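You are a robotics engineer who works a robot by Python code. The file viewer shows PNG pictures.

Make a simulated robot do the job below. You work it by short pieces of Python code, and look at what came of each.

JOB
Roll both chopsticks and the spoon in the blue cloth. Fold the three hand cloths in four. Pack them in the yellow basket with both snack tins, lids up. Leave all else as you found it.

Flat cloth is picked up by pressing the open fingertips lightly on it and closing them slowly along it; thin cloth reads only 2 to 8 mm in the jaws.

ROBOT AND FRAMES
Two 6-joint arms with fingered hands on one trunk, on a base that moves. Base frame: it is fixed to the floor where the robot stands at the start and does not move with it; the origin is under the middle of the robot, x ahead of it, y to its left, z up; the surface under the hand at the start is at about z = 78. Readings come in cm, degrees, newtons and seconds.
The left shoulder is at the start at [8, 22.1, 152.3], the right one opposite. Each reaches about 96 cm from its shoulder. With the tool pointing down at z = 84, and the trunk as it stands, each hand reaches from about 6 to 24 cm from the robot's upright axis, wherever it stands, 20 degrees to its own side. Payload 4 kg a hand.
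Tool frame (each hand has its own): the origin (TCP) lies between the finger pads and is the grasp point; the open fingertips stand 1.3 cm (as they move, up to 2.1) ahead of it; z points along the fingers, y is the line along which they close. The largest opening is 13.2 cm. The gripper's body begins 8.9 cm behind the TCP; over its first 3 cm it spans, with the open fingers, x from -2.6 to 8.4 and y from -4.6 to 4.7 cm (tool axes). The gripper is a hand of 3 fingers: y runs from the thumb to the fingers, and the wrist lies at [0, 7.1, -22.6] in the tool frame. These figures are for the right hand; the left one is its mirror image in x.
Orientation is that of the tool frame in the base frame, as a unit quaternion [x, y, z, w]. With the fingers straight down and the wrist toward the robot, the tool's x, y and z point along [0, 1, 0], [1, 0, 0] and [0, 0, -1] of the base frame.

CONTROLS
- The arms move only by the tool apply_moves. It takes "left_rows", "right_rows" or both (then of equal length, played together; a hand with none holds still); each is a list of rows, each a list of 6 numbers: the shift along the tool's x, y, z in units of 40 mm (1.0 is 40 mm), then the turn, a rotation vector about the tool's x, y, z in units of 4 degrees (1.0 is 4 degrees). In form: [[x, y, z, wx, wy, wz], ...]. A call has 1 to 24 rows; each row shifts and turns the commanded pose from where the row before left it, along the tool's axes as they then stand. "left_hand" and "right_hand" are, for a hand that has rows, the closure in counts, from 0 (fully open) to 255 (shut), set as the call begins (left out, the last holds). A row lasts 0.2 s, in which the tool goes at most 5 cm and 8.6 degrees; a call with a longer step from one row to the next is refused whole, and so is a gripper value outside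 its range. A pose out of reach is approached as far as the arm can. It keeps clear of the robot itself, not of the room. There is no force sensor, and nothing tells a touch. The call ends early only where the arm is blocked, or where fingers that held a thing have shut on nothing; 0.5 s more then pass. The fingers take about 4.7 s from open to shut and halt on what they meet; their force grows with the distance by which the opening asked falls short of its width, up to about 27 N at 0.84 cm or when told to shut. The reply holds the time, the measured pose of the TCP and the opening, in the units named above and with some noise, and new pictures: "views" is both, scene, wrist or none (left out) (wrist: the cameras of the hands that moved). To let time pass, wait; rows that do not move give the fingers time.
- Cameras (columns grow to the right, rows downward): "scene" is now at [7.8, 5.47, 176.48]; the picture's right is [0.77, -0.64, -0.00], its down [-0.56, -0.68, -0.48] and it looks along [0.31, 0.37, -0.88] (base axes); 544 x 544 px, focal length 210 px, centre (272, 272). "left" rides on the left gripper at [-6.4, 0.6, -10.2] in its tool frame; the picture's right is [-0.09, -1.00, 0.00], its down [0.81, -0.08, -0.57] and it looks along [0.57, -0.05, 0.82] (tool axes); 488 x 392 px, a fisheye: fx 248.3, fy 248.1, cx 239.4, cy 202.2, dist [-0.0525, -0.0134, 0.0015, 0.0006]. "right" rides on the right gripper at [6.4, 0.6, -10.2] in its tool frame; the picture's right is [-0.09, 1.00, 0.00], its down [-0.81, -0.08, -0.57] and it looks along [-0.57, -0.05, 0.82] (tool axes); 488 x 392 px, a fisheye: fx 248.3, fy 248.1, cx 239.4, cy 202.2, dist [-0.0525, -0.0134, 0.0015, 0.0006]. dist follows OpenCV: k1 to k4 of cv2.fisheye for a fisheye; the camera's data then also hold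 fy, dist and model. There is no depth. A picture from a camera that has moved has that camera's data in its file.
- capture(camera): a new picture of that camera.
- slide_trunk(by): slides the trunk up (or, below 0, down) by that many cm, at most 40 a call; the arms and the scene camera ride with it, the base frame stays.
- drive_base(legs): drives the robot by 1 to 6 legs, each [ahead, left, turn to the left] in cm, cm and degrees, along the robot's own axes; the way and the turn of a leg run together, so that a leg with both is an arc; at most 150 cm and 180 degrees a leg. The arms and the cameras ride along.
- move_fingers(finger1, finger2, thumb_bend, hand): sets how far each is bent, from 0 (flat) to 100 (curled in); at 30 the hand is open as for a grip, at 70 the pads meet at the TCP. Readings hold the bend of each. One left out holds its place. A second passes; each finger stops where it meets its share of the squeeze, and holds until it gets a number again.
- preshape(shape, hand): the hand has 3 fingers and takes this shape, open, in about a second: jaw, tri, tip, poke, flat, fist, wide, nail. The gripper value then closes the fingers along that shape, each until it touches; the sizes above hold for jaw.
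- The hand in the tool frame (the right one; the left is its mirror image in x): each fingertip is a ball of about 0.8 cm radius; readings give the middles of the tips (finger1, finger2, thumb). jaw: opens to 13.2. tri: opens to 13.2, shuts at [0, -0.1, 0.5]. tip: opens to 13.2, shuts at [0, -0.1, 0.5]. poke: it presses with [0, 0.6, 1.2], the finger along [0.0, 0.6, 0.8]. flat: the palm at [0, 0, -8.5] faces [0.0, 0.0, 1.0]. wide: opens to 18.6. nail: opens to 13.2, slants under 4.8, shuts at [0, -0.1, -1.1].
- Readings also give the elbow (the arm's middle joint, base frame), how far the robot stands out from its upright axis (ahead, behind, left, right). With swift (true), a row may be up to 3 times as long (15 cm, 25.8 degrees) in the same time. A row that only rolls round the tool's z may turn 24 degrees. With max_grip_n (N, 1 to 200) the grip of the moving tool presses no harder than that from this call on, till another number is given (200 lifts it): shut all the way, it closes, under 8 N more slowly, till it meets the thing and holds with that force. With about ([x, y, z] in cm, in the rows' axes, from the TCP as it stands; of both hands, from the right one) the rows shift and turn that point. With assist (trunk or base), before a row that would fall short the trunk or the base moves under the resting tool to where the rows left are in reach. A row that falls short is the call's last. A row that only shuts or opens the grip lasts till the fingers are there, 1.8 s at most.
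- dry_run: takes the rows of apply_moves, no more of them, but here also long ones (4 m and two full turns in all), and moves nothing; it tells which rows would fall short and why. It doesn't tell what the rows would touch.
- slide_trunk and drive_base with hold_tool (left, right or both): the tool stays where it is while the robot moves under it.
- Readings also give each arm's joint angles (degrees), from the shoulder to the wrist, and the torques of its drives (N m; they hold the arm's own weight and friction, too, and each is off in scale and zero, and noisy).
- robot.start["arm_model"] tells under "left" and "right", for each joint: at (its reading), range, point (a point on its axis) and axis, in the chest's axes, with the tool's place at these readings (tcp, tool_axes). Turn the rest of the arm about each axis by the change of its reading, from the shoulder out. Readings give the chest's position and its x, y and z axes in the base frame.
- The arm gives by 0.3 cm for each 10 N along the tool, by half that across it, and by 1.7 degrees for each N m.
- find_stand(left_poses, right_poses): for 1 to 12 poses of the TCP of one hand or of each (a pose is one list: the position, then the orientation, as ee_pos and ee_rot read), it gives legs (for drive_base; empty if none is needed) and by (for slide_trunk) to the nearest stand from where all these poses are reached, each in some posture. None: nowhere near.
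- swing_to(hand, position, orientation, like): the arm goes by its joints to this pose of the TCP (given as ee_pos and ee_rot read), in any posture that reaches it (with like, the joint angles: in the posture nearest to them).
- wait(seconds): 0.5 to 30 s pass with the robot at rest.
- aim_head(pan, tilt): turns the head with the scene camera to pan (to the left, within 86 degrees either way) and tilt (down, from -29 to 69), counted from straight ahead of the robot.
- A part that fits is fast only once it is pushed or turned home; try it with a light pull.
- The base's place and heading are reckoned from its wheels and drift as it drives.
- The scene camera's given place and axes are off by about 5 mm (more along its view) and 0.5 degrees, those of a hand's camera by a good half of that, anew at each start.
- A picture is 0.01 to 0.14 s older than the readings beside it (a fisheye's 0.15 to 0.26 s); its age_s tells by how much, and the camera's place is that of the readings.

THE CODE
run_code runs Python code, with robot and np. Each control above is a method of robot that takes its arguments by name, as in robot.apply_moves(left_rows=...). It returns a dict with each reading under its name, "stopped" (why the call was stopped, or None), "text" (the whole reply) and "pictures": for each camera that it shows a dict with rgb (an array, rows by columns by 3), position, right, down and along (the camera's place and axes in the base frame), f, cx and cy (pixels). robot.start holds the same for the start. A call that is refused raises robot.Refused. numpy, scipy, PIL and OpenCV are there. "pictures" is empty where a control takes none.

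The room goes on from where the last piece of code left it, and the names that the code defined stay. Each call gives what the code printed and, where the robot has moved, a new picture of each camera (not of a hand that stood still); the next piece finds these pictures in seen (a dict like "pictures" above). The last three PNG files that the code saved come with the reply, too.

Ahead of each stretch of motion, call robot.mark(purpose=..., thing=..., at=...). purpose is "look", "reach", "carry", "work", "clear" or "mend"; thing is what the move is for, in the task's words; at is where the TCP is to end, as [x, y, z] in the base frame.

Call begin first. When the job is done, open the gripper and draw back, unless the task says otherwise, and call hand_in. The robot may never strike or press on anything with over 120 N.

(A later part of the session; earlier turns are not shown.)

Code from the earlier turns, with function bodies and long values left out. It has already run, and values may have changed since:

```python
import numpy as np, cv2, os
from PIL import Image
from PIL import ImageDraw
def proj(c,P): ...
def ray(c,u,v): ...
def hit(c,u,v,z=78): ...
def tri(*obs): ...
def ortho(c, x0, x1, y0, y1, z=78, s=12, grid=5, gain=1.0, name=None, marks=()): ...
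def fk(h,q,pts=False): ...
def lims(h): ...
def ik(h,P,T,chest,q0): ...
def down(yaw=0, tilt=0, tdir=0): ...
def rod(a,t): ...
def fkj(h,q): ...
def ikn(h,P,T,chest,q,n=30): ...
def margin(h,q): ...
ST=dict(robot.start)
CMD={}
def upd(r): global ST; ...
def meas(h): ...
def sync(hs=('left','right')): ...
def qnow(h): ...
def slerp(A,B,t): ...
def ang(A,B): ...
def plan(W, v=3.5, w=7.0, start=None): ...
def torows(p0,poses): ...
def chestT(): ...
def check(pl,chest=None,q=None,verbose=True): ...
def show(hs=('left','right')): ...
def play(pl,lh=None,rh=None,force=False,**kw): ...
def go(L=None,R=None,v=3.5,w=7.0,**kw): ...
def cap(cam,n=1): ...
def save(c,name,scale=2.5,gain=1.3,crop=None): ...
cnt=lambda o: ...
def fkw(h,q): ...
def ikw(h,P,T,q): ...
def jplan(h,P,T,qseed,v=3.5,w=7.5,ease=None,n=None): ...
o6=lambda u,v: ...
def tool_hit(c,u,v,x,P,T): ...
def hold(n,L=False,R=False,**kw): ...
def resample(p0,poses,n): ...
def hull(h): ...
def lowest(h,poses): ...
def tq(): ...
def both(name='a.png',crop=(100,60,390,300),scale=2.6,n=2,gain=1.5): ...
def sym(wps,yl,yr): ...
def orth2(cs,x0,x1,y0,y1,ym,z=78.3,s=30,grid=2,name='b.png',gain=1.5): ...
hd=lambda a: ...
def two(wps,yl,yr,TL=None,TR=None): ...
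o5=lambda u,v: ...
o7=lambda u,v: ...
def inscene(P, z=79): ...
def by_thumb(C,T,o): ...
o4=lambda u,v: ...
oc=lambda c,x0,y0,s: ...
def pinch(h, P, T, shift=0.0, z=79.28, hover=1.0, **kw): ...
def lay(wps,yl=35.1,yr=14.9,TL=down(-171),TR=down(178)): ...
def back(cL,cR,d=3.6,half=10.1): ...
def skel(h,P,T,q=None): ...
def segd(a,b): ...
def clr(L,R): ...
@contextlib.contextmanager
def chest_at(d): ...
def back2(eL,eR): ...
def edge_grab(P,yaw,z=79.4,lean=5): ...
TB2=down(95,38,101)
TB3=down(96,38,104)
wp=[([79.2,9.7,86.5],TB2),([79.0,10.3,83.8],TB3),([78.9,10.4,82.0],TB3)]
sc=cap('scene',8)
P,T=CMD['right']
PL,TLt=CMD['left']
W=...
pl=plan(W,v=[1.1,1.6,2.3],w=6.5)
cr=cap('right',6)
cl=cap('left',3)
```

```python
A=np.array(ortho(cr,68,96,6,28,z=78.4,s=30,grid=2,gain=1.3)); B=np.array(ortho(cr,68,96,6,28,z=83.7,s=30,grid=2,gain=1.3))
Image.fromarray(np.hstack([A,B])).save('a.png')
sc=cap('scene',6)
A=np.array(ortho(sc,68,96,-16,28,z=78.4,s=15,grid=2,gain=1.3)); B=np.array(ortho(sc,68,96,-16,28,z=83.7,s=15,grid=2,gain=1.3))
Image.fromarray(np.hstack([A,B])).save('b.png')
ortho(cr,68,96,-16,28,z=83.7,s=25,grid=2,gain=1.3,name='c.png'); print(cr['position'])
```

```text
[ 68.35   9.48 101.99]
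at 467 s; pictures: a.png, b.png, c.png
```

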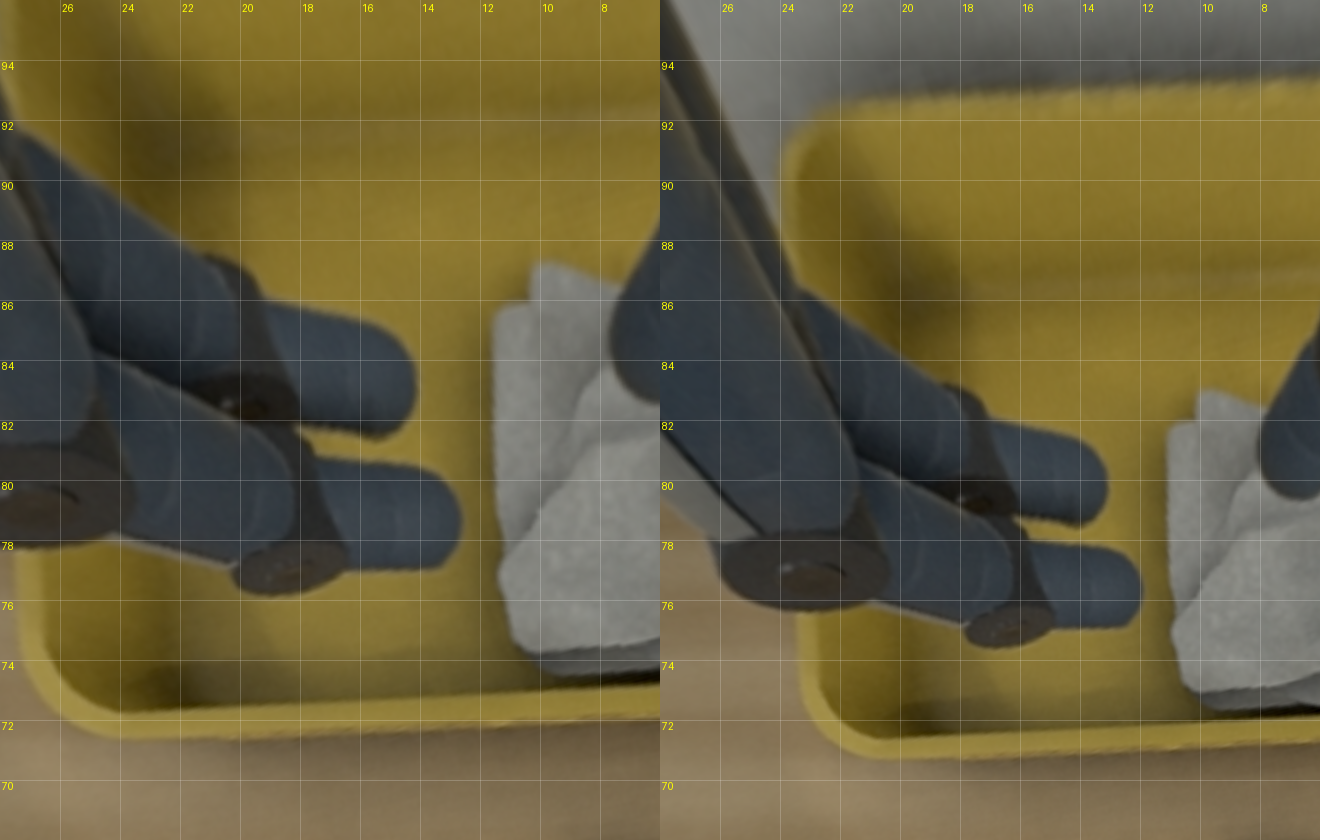

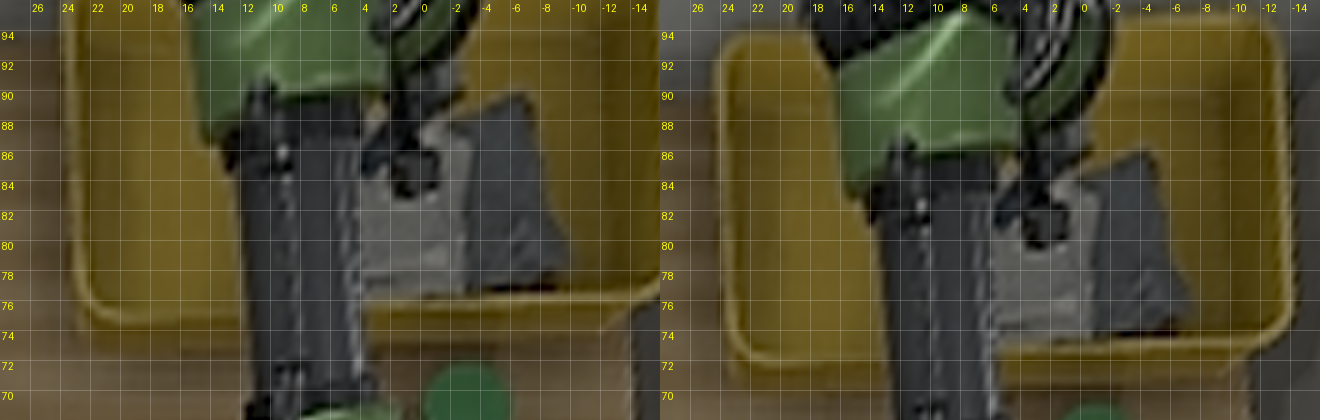

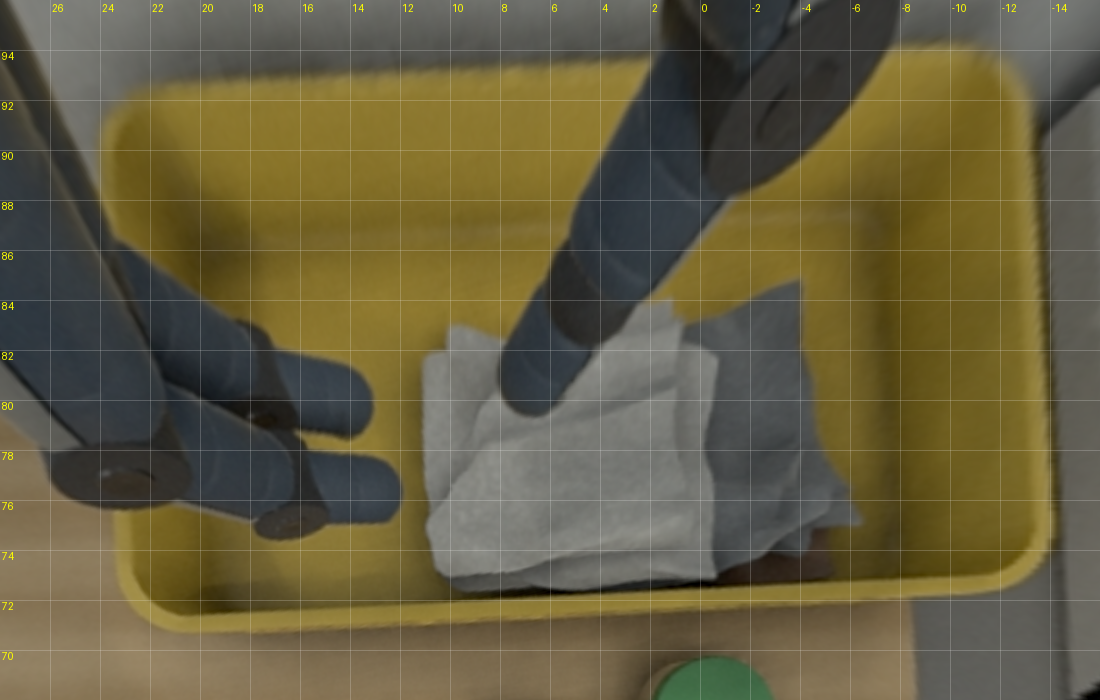

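```python
show()
cs=cap('scene',4); cl=cap('left',3); cr=cap('right',3)
ortho(cs,30,100,-25,55,z=79,s=12,gain=1.2,name='s.png')
save(cl,'l.png',2.2); save(cr,'r.png',2.2)
print(cs['position'],cs['along'])
```

```text
left pos [52.24 41.76 79.66] meas-cmd [-0.06 -0.04  0.06] 0.4 deg open 7.56 q [ -36.  -21.  113.  -33.  -68. -123.]
right pos [74.93  9.97 91.95] meas-cmd [-0.07 -0.03 -0.05] 0.4 deg open 2.83 q [ -11.   16.   94.  -46.  -98. -109.]
[ 27.24  32.19 165.12] [ 0.4673 -0.0017 -0.8841]
at 467 s; pictures: s.png, l.png, r.png
```

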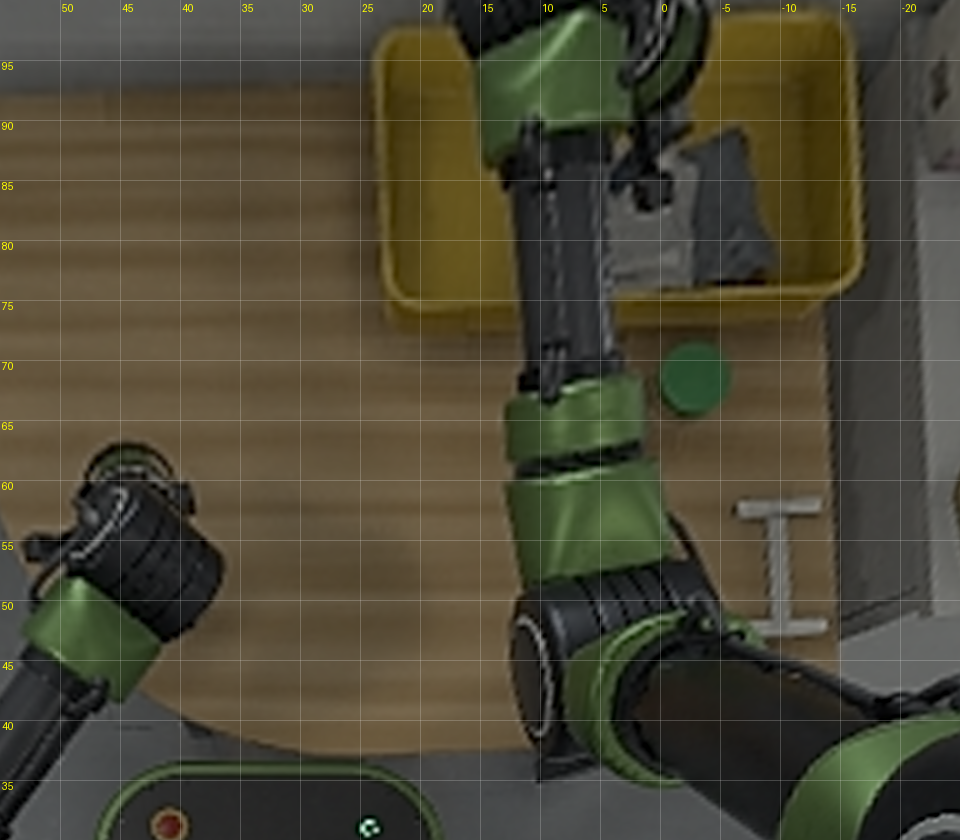

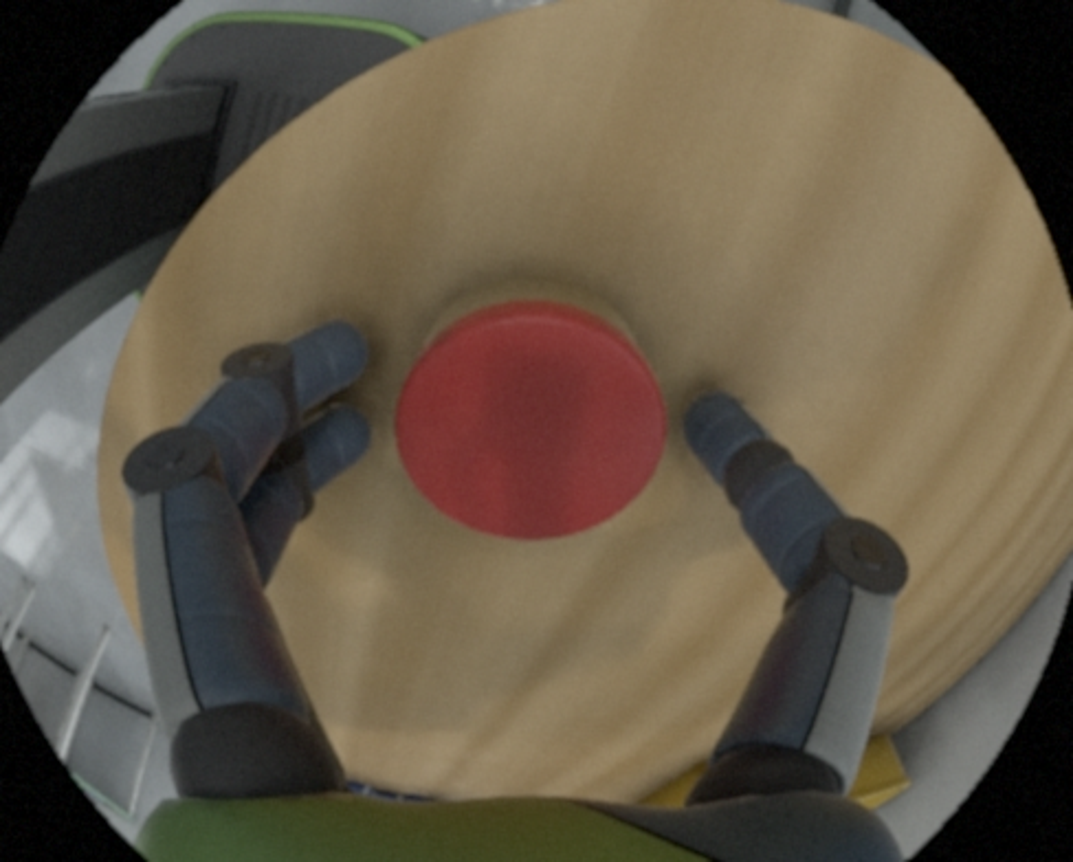

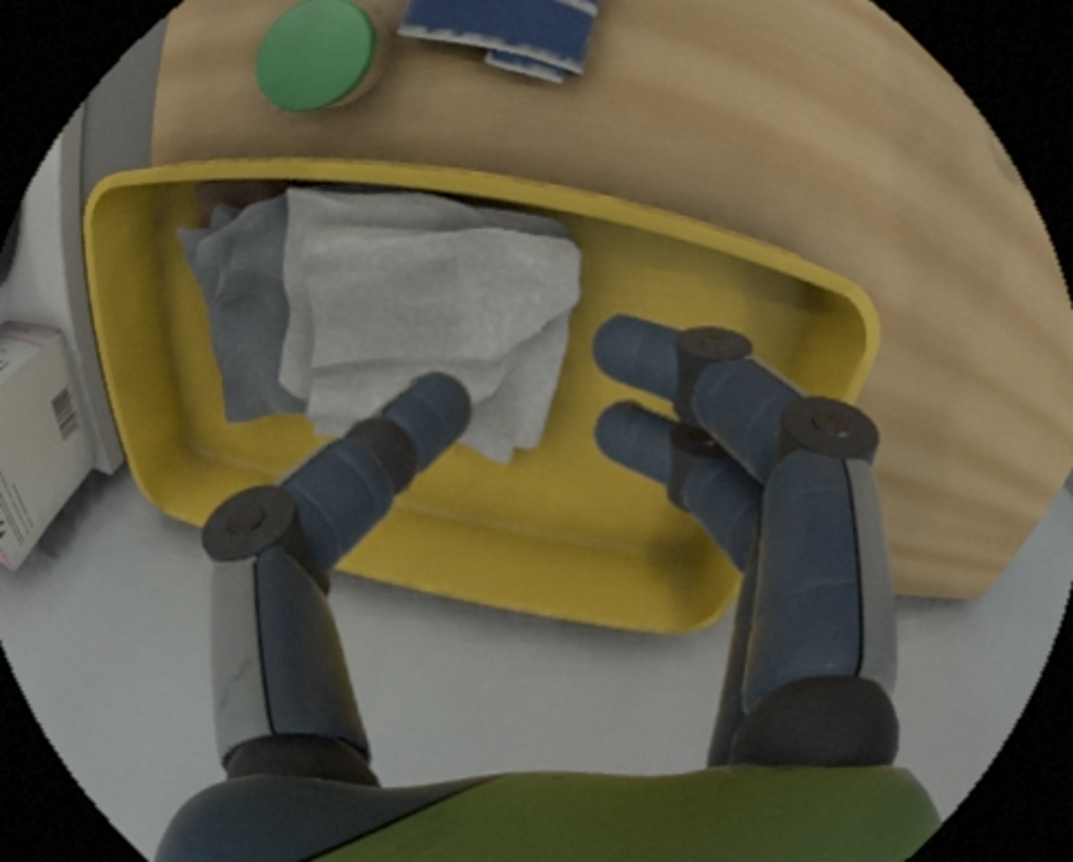

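```python
W={'left':[(CMD['left'][0],CMD['left'][1])]*2,'right':[((60,7,90),down(96,2,110)),((52.5,6,86.5),down(90))]}
pl=plan(W,3.2,7); check(pl)
robot.mark(purpose='reach',thing='red snack tin (left hand) and the blue roll (right hand)',at=[52.5,6,86.5])
r=play(pl,lh=255,rh=cnt(6.4),max_grip_n=14)
show()
cs=cap('scene',3); cl=cap('left',3); cr=cap('right',3)
save(cl,'l.png',1.8); save(cr,'r.png',2.2)
ortho(cr,33,75,-12,22,z=79,s=22,grid=2,gain=1.3,name='ro.png',marks=[(52.5,6)])
```

```text
check left 8 rows; margins [ 72.  45.  34. 132.  48.  48.] err 0.01 max dq 1 end q [ -35.  -21.  113.  -32.  -67. -124.]
 check right 8 rows; margins [ 96.  50.  26. 118.   8.  64.] err 0.00 max dq 5 end q [  -7.  -16.  121.  -42. -106.  -95.]
left pos [52.22 41.73 79.63] meas-cmd [-0.08 -0.07  0.03] 0.4 deg open 4.87 q [ -36.  -21.  113.  -33.  -68. -123.]
right pos [52.43  6.02 86.39] meas-cmd [-0.07  0.02 -0.11] 0.3 deg open 6.41 q [  -6.  -16.  121.  -41. -105.  -95.]
at 469 s; pictures: scene, right, left, l.png, r.png, ro.png
```

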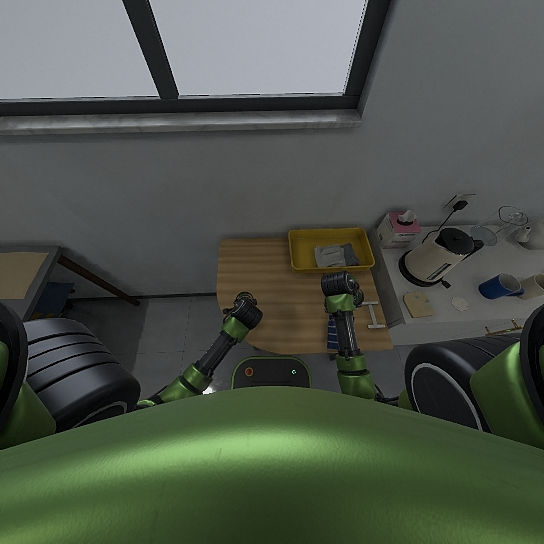

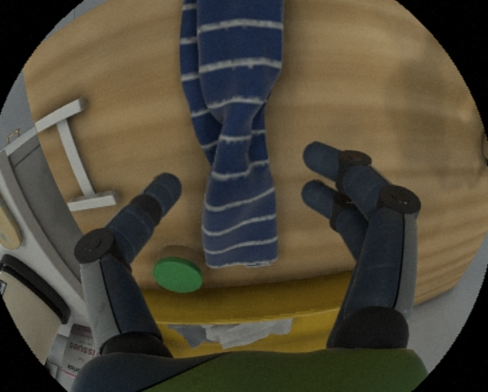

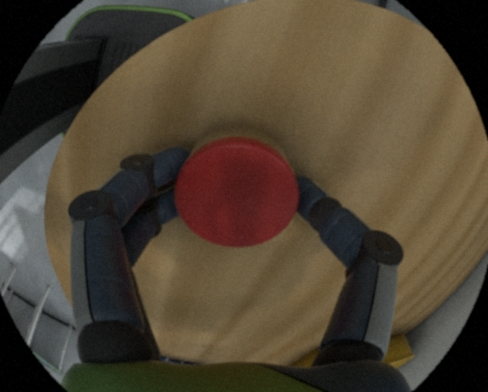

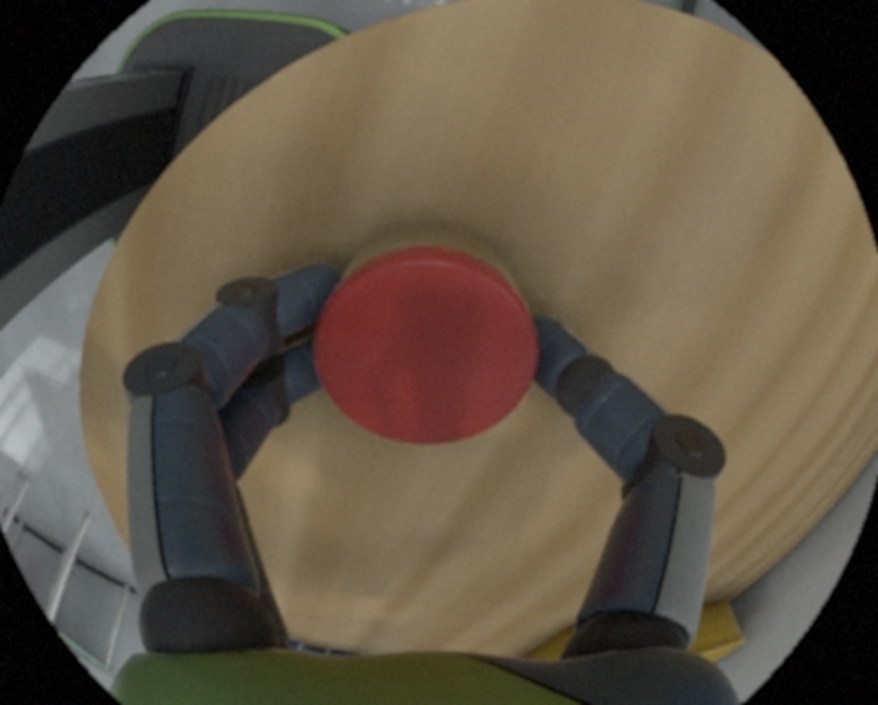

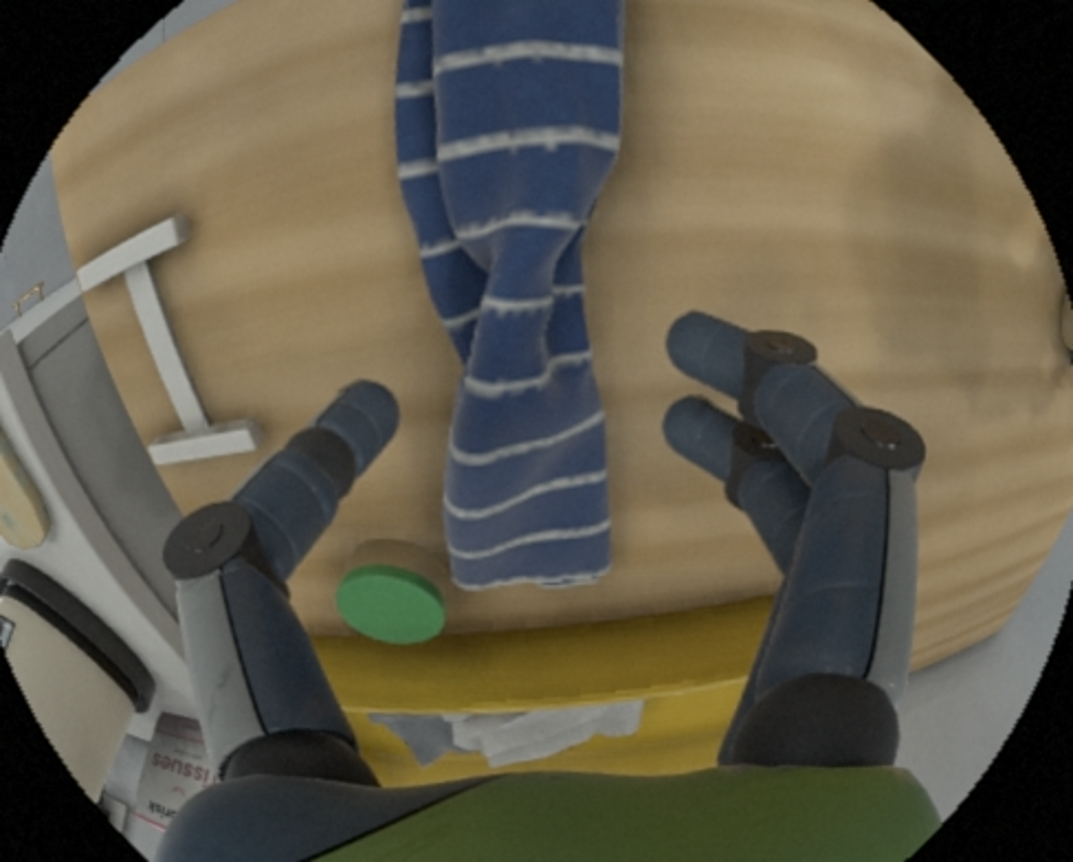

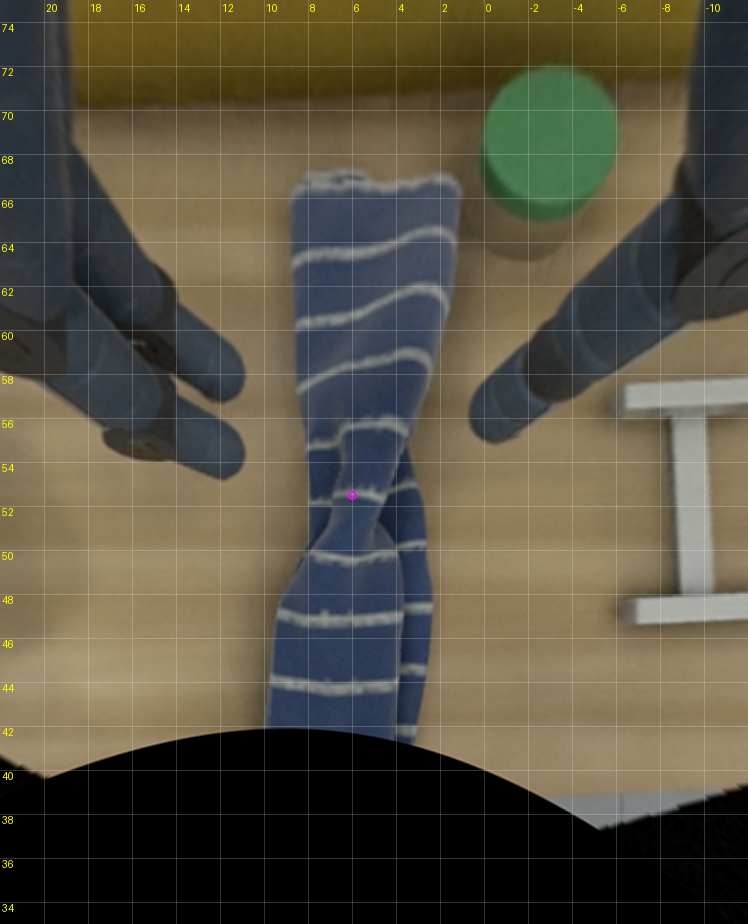

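```python
print({k:v for k,v in ST.items() if 'tip' in k.lower() or 'finger' in k.lower()})
TL=CMD['left'][1]
W={'left':[((52.3,41.8,82.5),TL),((53.5,41.6,86.5),TL),((55,41.4,88.5),down(-167))],'right':[((52.6,5.7,83),down(90)),((52.6,5.6,80.4),down(90)),((52.6,5.6,79.55),down(90))]}
pl=plan(W,[2.0,2.2,1.4],7); check(pl)
robot.mark(purpose='reach',thing='the blue roll',at=[52.6,5.6,79.55])
r=play(pl,rh=cnt(6.8))
show()
cr=cap('right',2); save(cr,'r.png',2.0)
```

```text
{'left_fingertips': [[-1.22, 3.27, 0.54], [1.2, 3.29, 0.54], [0.0, -3.15, 0.28]], 'right_fingertips': [[1.24, 4.04, 0.47], [-1.16, 4.01, 0.49], [-0.08, -4.05, 0.46]]}
 check left 6 rows; margins [ 72.  45.  23. 132.  36.  35.] err 0.00 max dq 3 end q [ -32.  -16.  124.  -27.  -79. -137.]
 check right 6 rows; margins [101.  50.  29. 123.  12.  79.] err 0.00 max dq 3 end q [ -6. -16. 109. -40. -96. -88.]
left pos [54.91 41.32 88.54] meas-cmd [-0.09 -0.08  0.04] 0.2 deg open 4.87 q [ -33.  -16.  125.  -28.  -80. -136.]
right pos [52.47  5.58 79.46] meas-cmd [-0.13 -0.02 -0.09] 0.3 deg open 6.74 q [ -6. -17. 110. -40. -96. -88.]
at 471 s; pictures: scene, right, left, r.png
```

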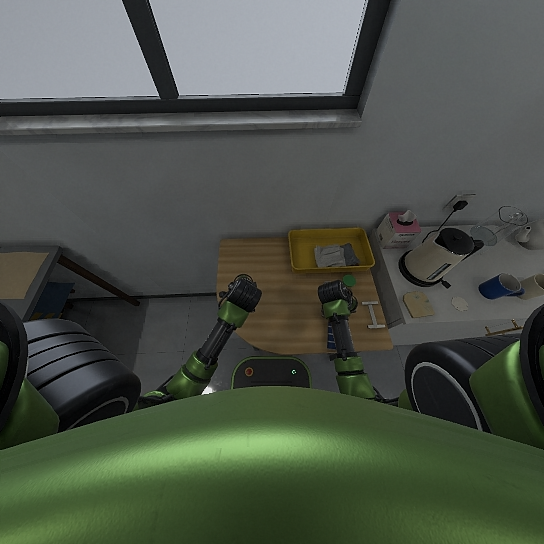

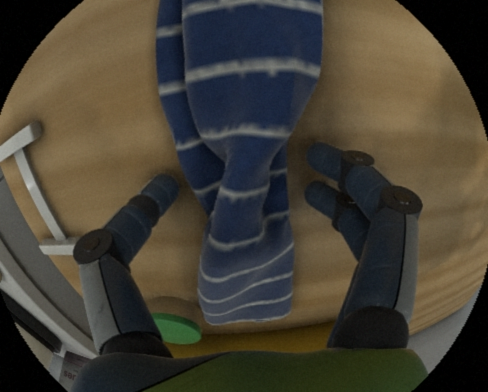

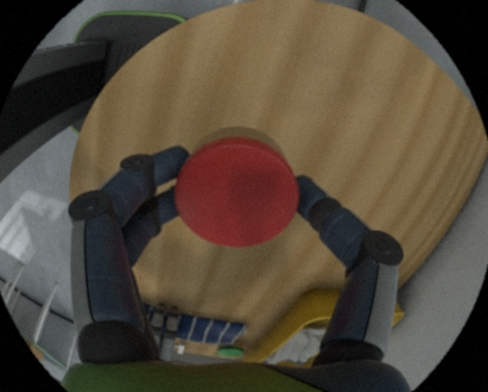

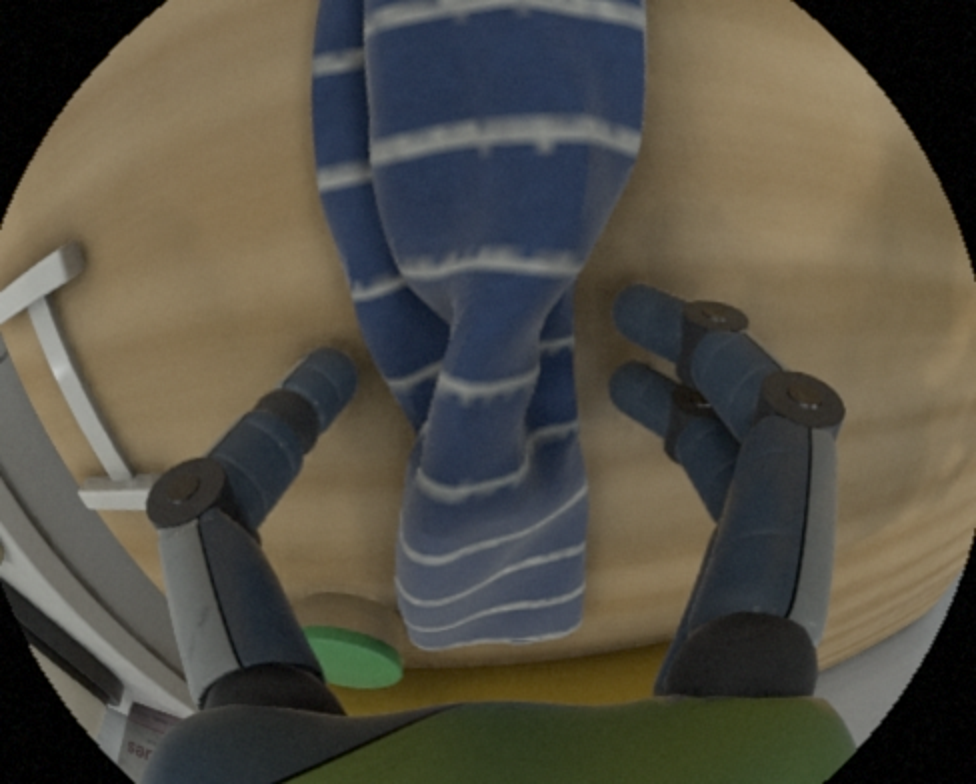

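```python
robot.mark(purpose='reach',thing='the blue roll',at=[52.6,5.6,79.38])
P=np.array([52.6,5.6,79.38])
r=play({'right':[(P,down(90))]*11},rh=255,max_grip_n=18)
show(); print(ST['right_fingertips'])
cr=cap('right',2); save(cr,'r.png',2.0)
cl=cap('left',3); save(cl,'l.png',4,crop=(100,270,330,392))
```

```text
left pos [54.87 41.35 88.53] meas-cmd [-0.13 -0.05  0.03] 0.2 deg open 4.85 q [ -33.  -16.  125.  -28.  -80. -136.]
right pos [52.59  5.57 79.58] meas-cmd [-0.01 -0.03  0.2 ] 0.3 deg open 0.26 q [ -6. -17. 110. -40. -96. -88.]
[[1.16, 0.8, 0.61], [-1.14, 0.99, 0.7], [-0.04, -1.59, 0.51]]
at 474 s; pictures: scene, right, r.png, l.png
```

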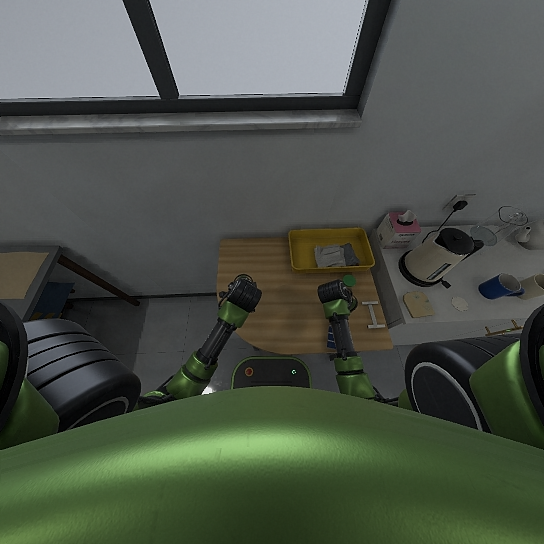

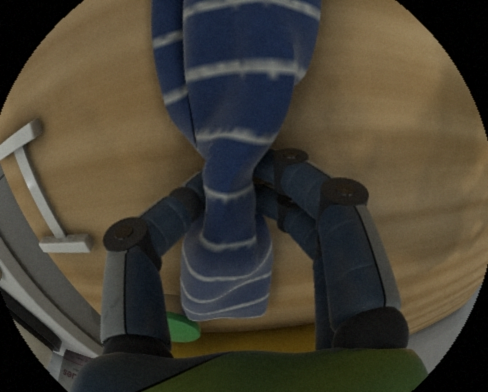

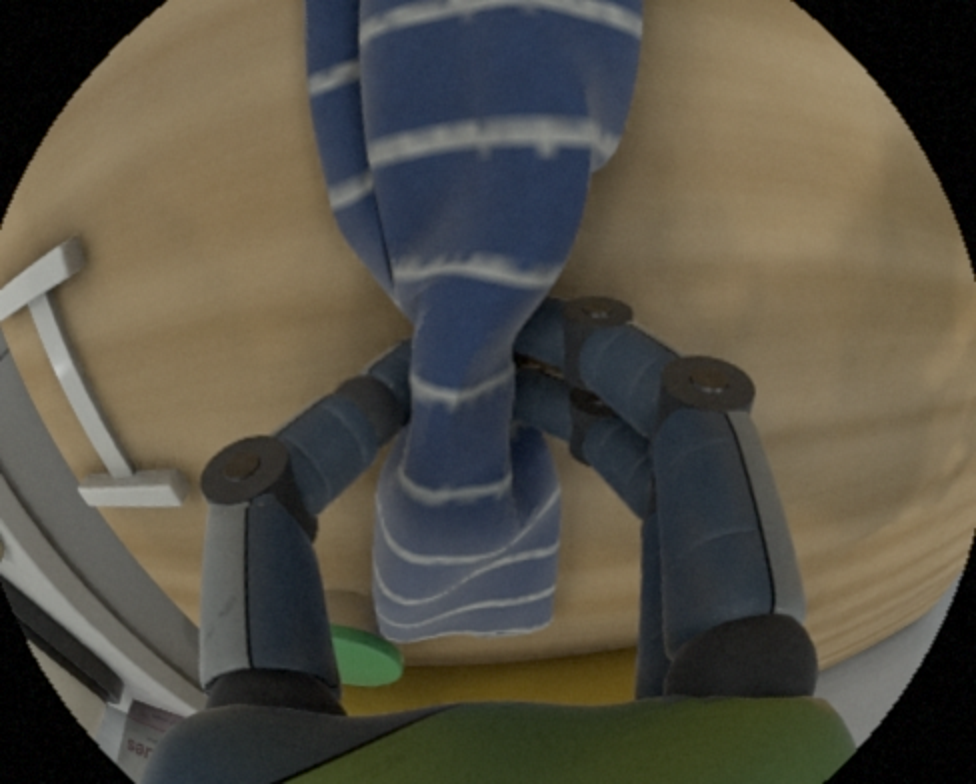

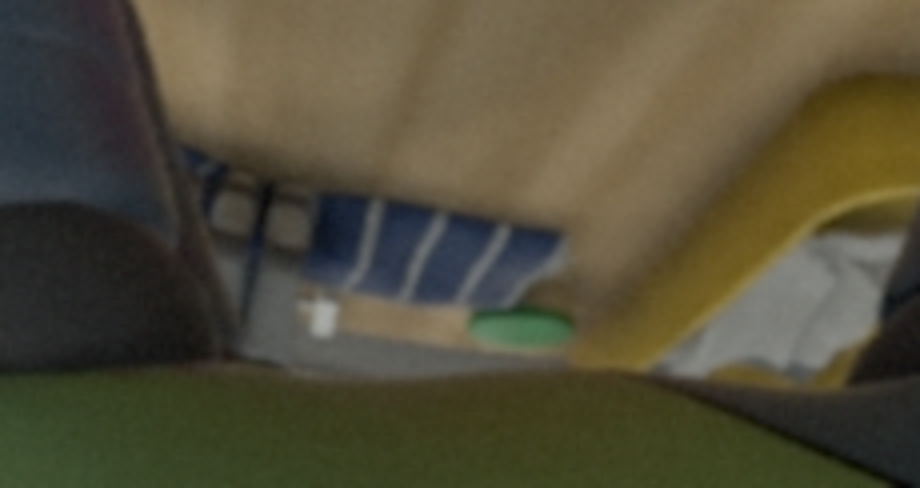

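```python
robot.mark(purpose='carry',thing='the blue roll with chopsticks and spoon',at=[52.6,5.6,83.5])
r=go(R=[((52.6,5.6,81),down(90)),((52.6,5.6,83.5),down(90))],v=[0.6,1.0])
show(); print(ST['right_fingertips'])
cr=cap('right',2); save(cr,'r.png',2.0)
cl=cap('left',3); save(cl,'l.png',4,crop=(100,270,330,392))
cs=cap('scene',4); save(cs,'s.png',6,crop=(280,220,420,380))
```

```text
left pos [54.91 41.33 88.53] meas-cmd [-0.09 -0.07  0.03] 0.2 deg open 4.85 q [ -33.  -16.  125.  -28.  -80. -136.]
right pos [52.49  5.56 83.39] meas-cmd [-0.11 -0.04 -0.11] 0.3 deg open 0.05 q [  -5.  -17.  116.  -40. -101.  -92.]
[[1.26, 0.55, 0.5], [-1.24, 0.61, 0.64], [0.07, -1.01, 0.35]]
at 477 s; pictures: scene, right, r.png, l.png, s.png
```

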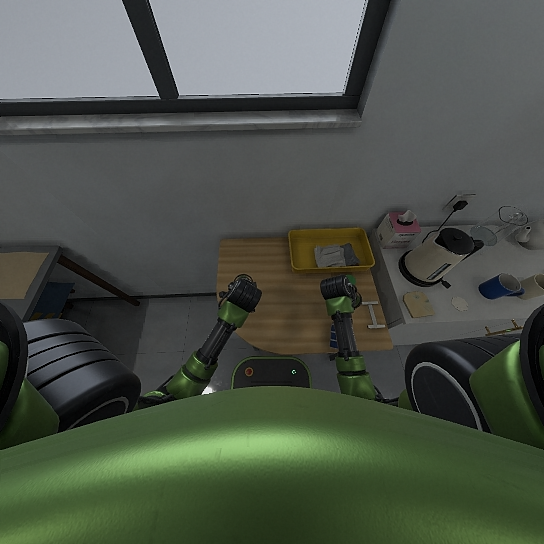

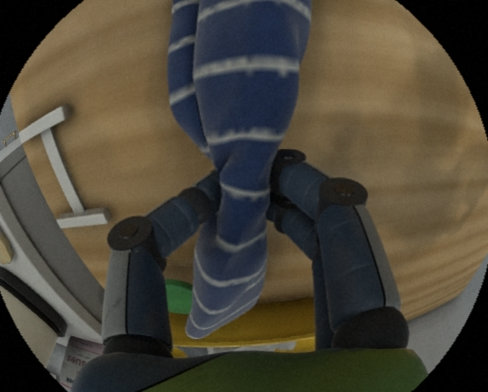

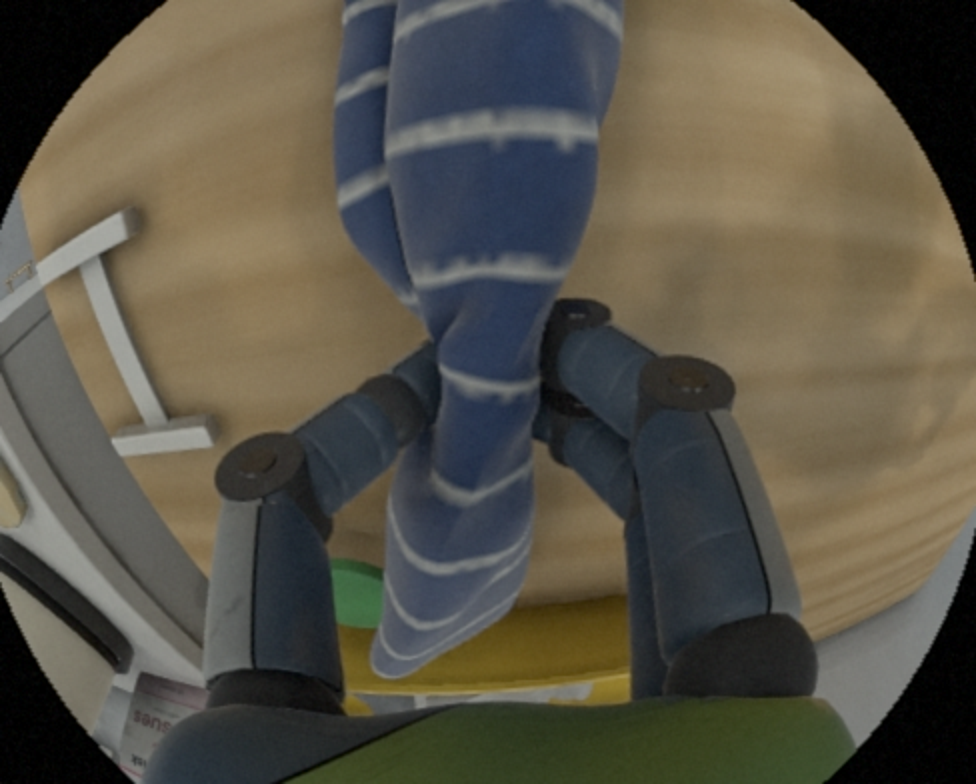

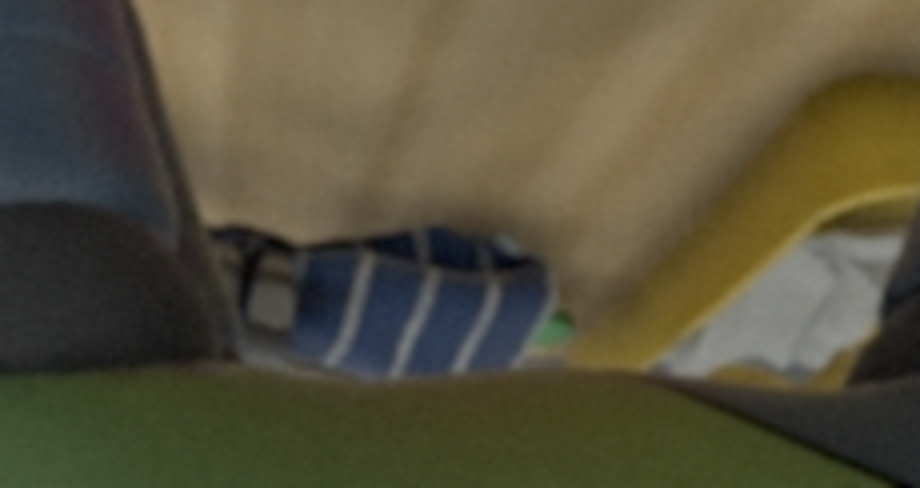

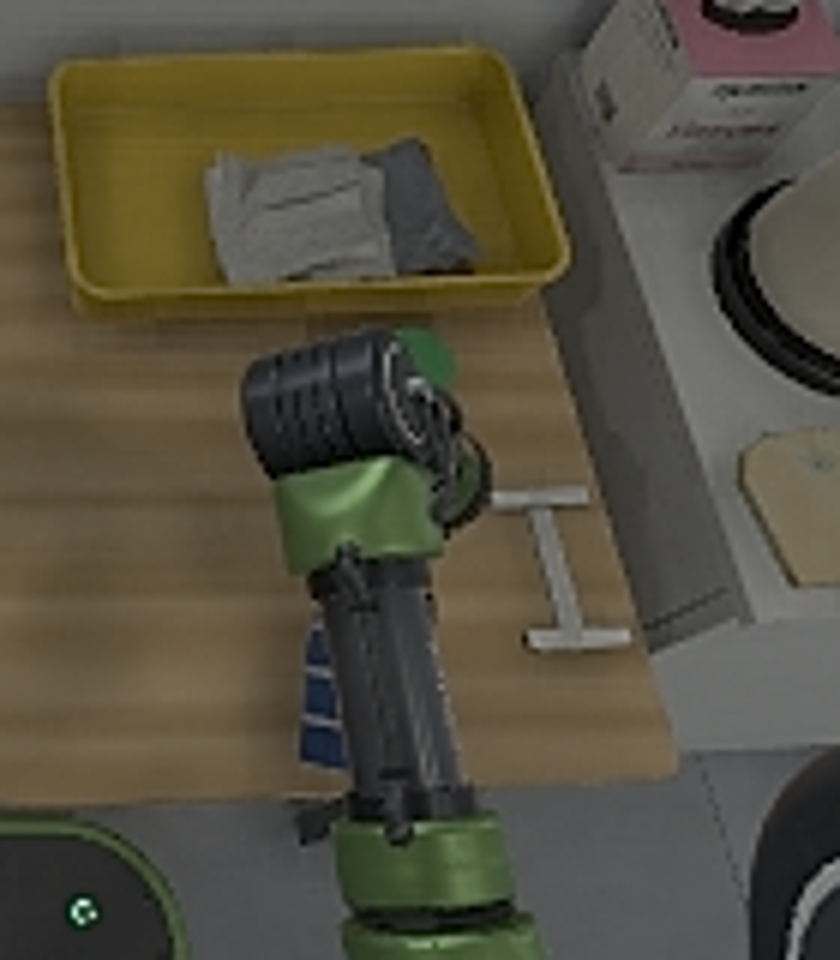

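```python
cl=cap('left',16)
def side(c,x0,x1,z0,z1,y,s=30,gain=1.5,name='side.png'):
    X=x0+(np.arange(int((x1-x0)*s))+.5)/s; Z=z1-(np.arange(int((z1-z0)*s))+.5)/s
    P=np.stack([X[None]+0*Z[:,None],np.full((len(Z),len(X)),y),Z[:,None]+0*X[None]],-1)
    uv=proj(c,P).astype(np.float32)
    im=cv2.remap(np.asarray(c['rgb']).astype(np.float32),uv[...,0],uv[...,1],cv2.INTER_CUBIC)
    im=im+1.0*(im-cv2.GaussianBlur(im,(0,0),s/6))
    im=np.clip(255*(np.clip(im,0,255)/255)**(1/gain),0,255).astype(np.uint8)
    I=Image.fromarray(im); D=ImageDraw.Draw(I,'RGBA')
    for x in np.arange(np.ceil(x0/2)*2,x1,2): D.line([((x-x0)*s,0),((x-x0)*s,12)],fill=(255,255,0,200)); D.text(((x-x0)*s+2,12),'%g'%x,fill=(255,255,0,255))
    for z in np.arange(np.ceil(z0/2)*2,z1,2): D.line([(0,(z1-z)*s),(12,(z1-z)*s)],fill=(255,255,0,200)); D.text((14,(z1-z)*s-5),'%g'%z,fill=(255,255,0,255))
    I.save(name)
side(cl,42,76,72,90,5.6)
print(cl['position'])
cr=cap('right',8); save(cr,'r.png',5,gain=1.6,crop=(150,200,330,370))
```

```text
[52.94 47.46 98.66]
at 481 s; pictures: side.png, r.png
```

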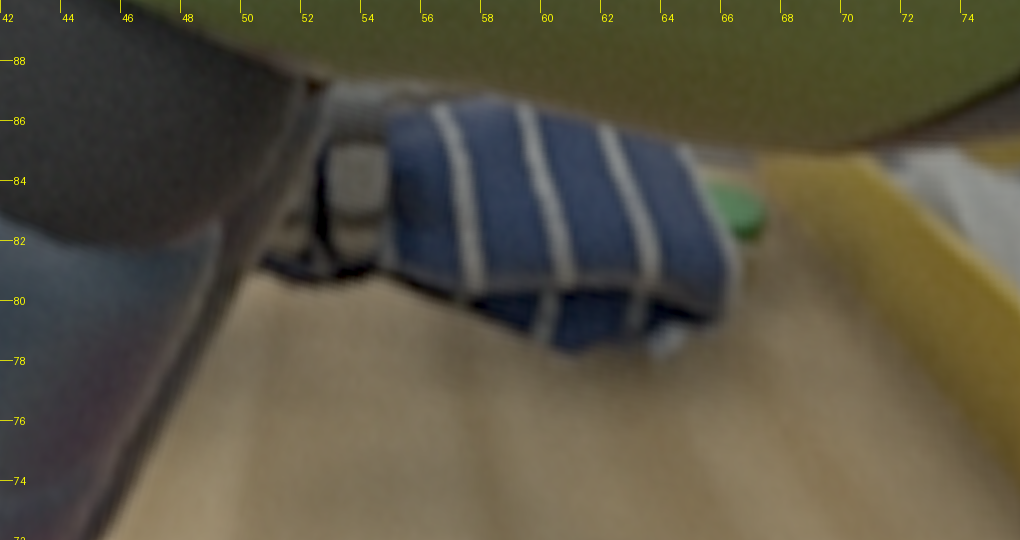

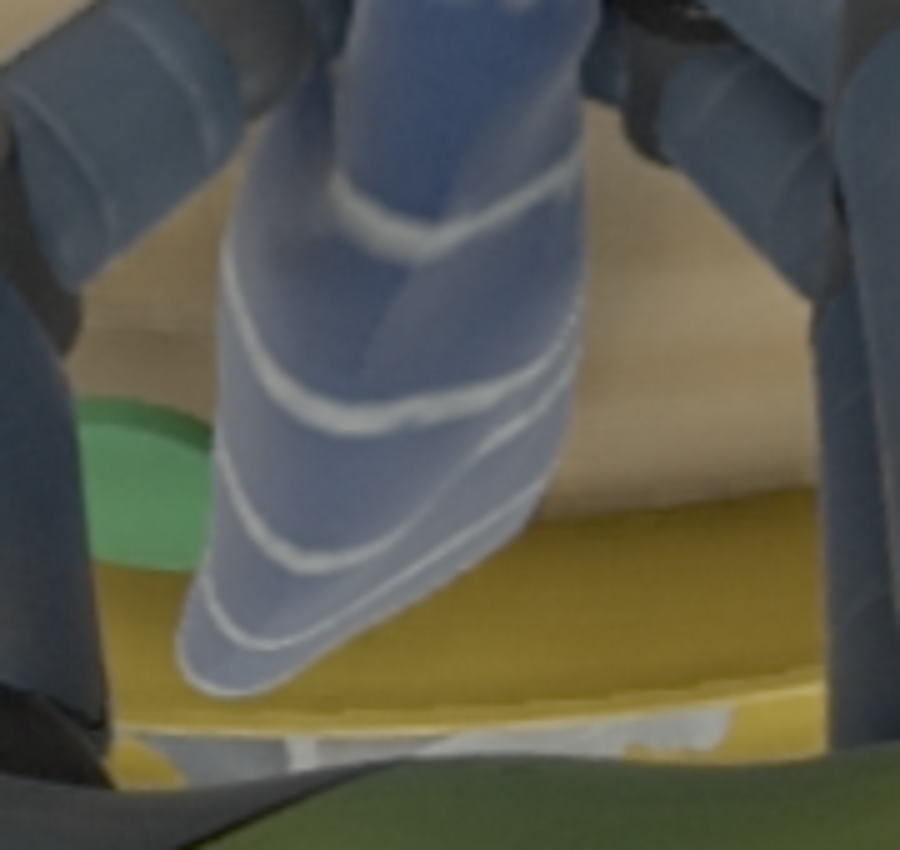

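```python
q0=qnow('right')
for z,yaw in ((88,90),(90,90),(90,105),(90.5,120),(91,120)):
    q,e=ikw('right',(54,5.6,z),down(yaw),q0); print(z,yaw,q.round(),margin('right',q).round(),round(e,2))
for dy in (-11,-13,-15,-17):
  with chest_at(np.array([0,dy,0])):
    for P,T in (((87.5,5,80.3),down(181,10,181)),((87.5,5,80.3),down(181,18,181)),((86,5,90),down(181,10,181)),((67.3,-2.3,79.6),down(90)),((75.4,15,80),down(90))):
        q,e=ikw('right',P,T,np.array([0,10,90,-20,-80,-160.]) if T[0,1]<-.5 else q0); print(dy,P,q.round(),margin('right',q).round(),round(e,2))
    q,e=ikw('left',(81.5,19.3,80),down(-178),qnow('left')); print('   left',q.round(),margin('left',q).round(),round(e,2))
print(lims('right'))
```

```text
88 90 [  -6.  -13.  121.  -42. -107.  -98.] [101.  53.  26. 122.   8.  74.] 0.0
90 90 [  -6.  -12.  124.  -43. -110. -100.] [101.  54.  23. 121.   5.  72.] 0.01
90 105 [  -6.  -15.  126.  -40. -100. -111.] [101.  51.  21. 124.  15.  61.] 0.0
90.5 120 [  -4.  -18.  129.  -35.  -91. -123.] [103.  48.  18. 129.  24.  49.] 0.0
91 120 [  -4.  -17.  130.  -35.  -92. -124.] [103.  49.  17. 129.  23.  48.] 0.0
-11 (87.5, 5, 80.3) [  -7.   23.   62.   -7.  -35. -170.] [100.  89.  60. 157.  80.   2.] 0.0
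-11 (87.5, 5, 80.3) [  -7.   18.   66.  -11.  -27. -167.] [100.  84.  64. 153.  88.   5.] 0.0
-11 (86, 5, 90) [  -7.   20.   83.   -6.  -53. -173.] [100.  86.  64. 158.  62.  -1.] 0.0
-11 (67.3, -2.3, 79.6) [ -8.   7.  86. -40. -97. -86.] [ 99.  73.  61. 124.  18.  86.] 0.0
-11 (75.4, 15, 80) [ -25.   30.   53.  -36. -100.  -66.] [ 82.  94.  51. 128.  15. 106.] 0.0
   left [ -26.   28.   56.  -23.  -50. -142.] [ 81.  94.  54. 141.  65.  30.] 0.0
-13 (87.5, 5, 80.3) [  -9.   24.   61.  -10.  -35. -167.] [ 98.  90.  59. 154.  80.   5.] 0.0
-13 (87.5, 5, 80.3) [  -9.   19.   65.  -15.  -27. -162.] [ 98.  85.  63. 149.  88.  10.] 0.0
-13 (86, 5, 90) [  -9.   20.   82.   -8.  -53. -170.] [ 98.  86.  65. 156.  62.   2.] 0.0
-13 (67.3, -2.3, 79.6) [-11.   7.  85. -40. -99. -84.] [ 96.  73.  62. 124.  16.  88.] 0.0
-13 (75.4, 15, 80) [ -27.   32.   50.  -36. -100.  -64.] [ 80.  92.  48. 128.  15. 108.] 0.01
   left [ -24.   27.   59.  -21.  -50. -145.] [ 83.  93.  57. 143.  65.  27.] 0.0
-15 (87.5, 5, 80.3) [ -11.   24.   60.  -13.  -36. -163.] [ 96.  90.  58. 151.  79.   9.] 0.0
-15 (87.5, 5, 80.3) [ -12.   20.   64.  -19.  -28. -157.] [ 95.  86.  62. 145.  87.  15.] 0.0
-15 (86, 5, 90) [ -11.   21.   82.  -10.  -53. -168.] [ 96.  87.  65. 154.  62.   4.] 0.0
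-15 (67.3, -2.3, 79.6) [ -13.    8.   84.  -40. -100.  -81.] [ 94.  74.  63. 124.  15.  91.] 0.0
-15 (75.4, 15, 80) [ -29.   34.   46.  -35. -100.  -62.] [ 78.  90.  44. 129.  15. 110.] 0.0
   left [ -22.   25.   61.  -20.  -50. -148.] [ 85.  91.  59. 144.  65.  24.] 0.0
-17 (87.5, 5, 80.3) [ -13.   25.   59.  -16.  -36. -159.] [ 94.  91.  57. 148.  79.  13.] 0.0
-17 (87.5, 5, 80.3) [ -14.   20.   63.  -23.  -28. -152.] [ 93.  86.  61. 141.  87.  20.] 0.0
-17 (86, 5, 90) [ -14.   21.   81.  -12.  -53. -165.] [ 93.  87.  66. 152.  62.   7.] 0.01
-17 (67.3, -2.3, 79.6) [ -16.    9.   83.  -39. -102.  -79.] [ 91.  75.  64. 125.  13.  93.] 0.0
-17 (75.4, 15, 80) [-30.  37.  41. -34. -99. -59.] [ 77.  87.  39. 130.  16. 113.] 0.0
   left [ -20.   24.   63.  -18.  -50. -151.] [ 87.  90.  61. 146.  65.  21.] 0.0
(array([-107.,  -66.,    2., -164., -115., -172.]), array([107., 124., 147., 164., 115., 172.]))
at 481 s; pictures: none, as the robot has not moved
```

```python
robot.mark(purpose='carry',thing='the blue roll with chopsticks and spoon',at=[56,6,91])
r=go(R=[((52.9,5.6,86.5),down(92)),((56,6,91),down(112))],v=[1.5,1.8],w=5)
show()
cr=cap('right',2); save(cr,'r.png',2.0)
cs=cap('scene',6); save(cs,'s.png',6,crop=(280,220,420,380))
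print(ST['right_fingertips'])
```

```text
left pos [54.92 41.33 88.52] meas-cmd [-0.08 -0.07  0.02] 0.2 deg open 4.85 q [ -33.  -16.  125.  -28.  -80. -136.]
right pos [55.89  5.92 90.84] meas-cmd [-0.11 -0.08 -0.16] 0.2 deg open 0.02 q [  -5.  -14.  126.  -38.  -97. -117.]
[[1.26, 0.55, 0.5], [-1.24, 0.61, 0.64], [0.07, -1.01, 0.35]]
at 483 s; pictures: scene, right, r.png, s.png
```

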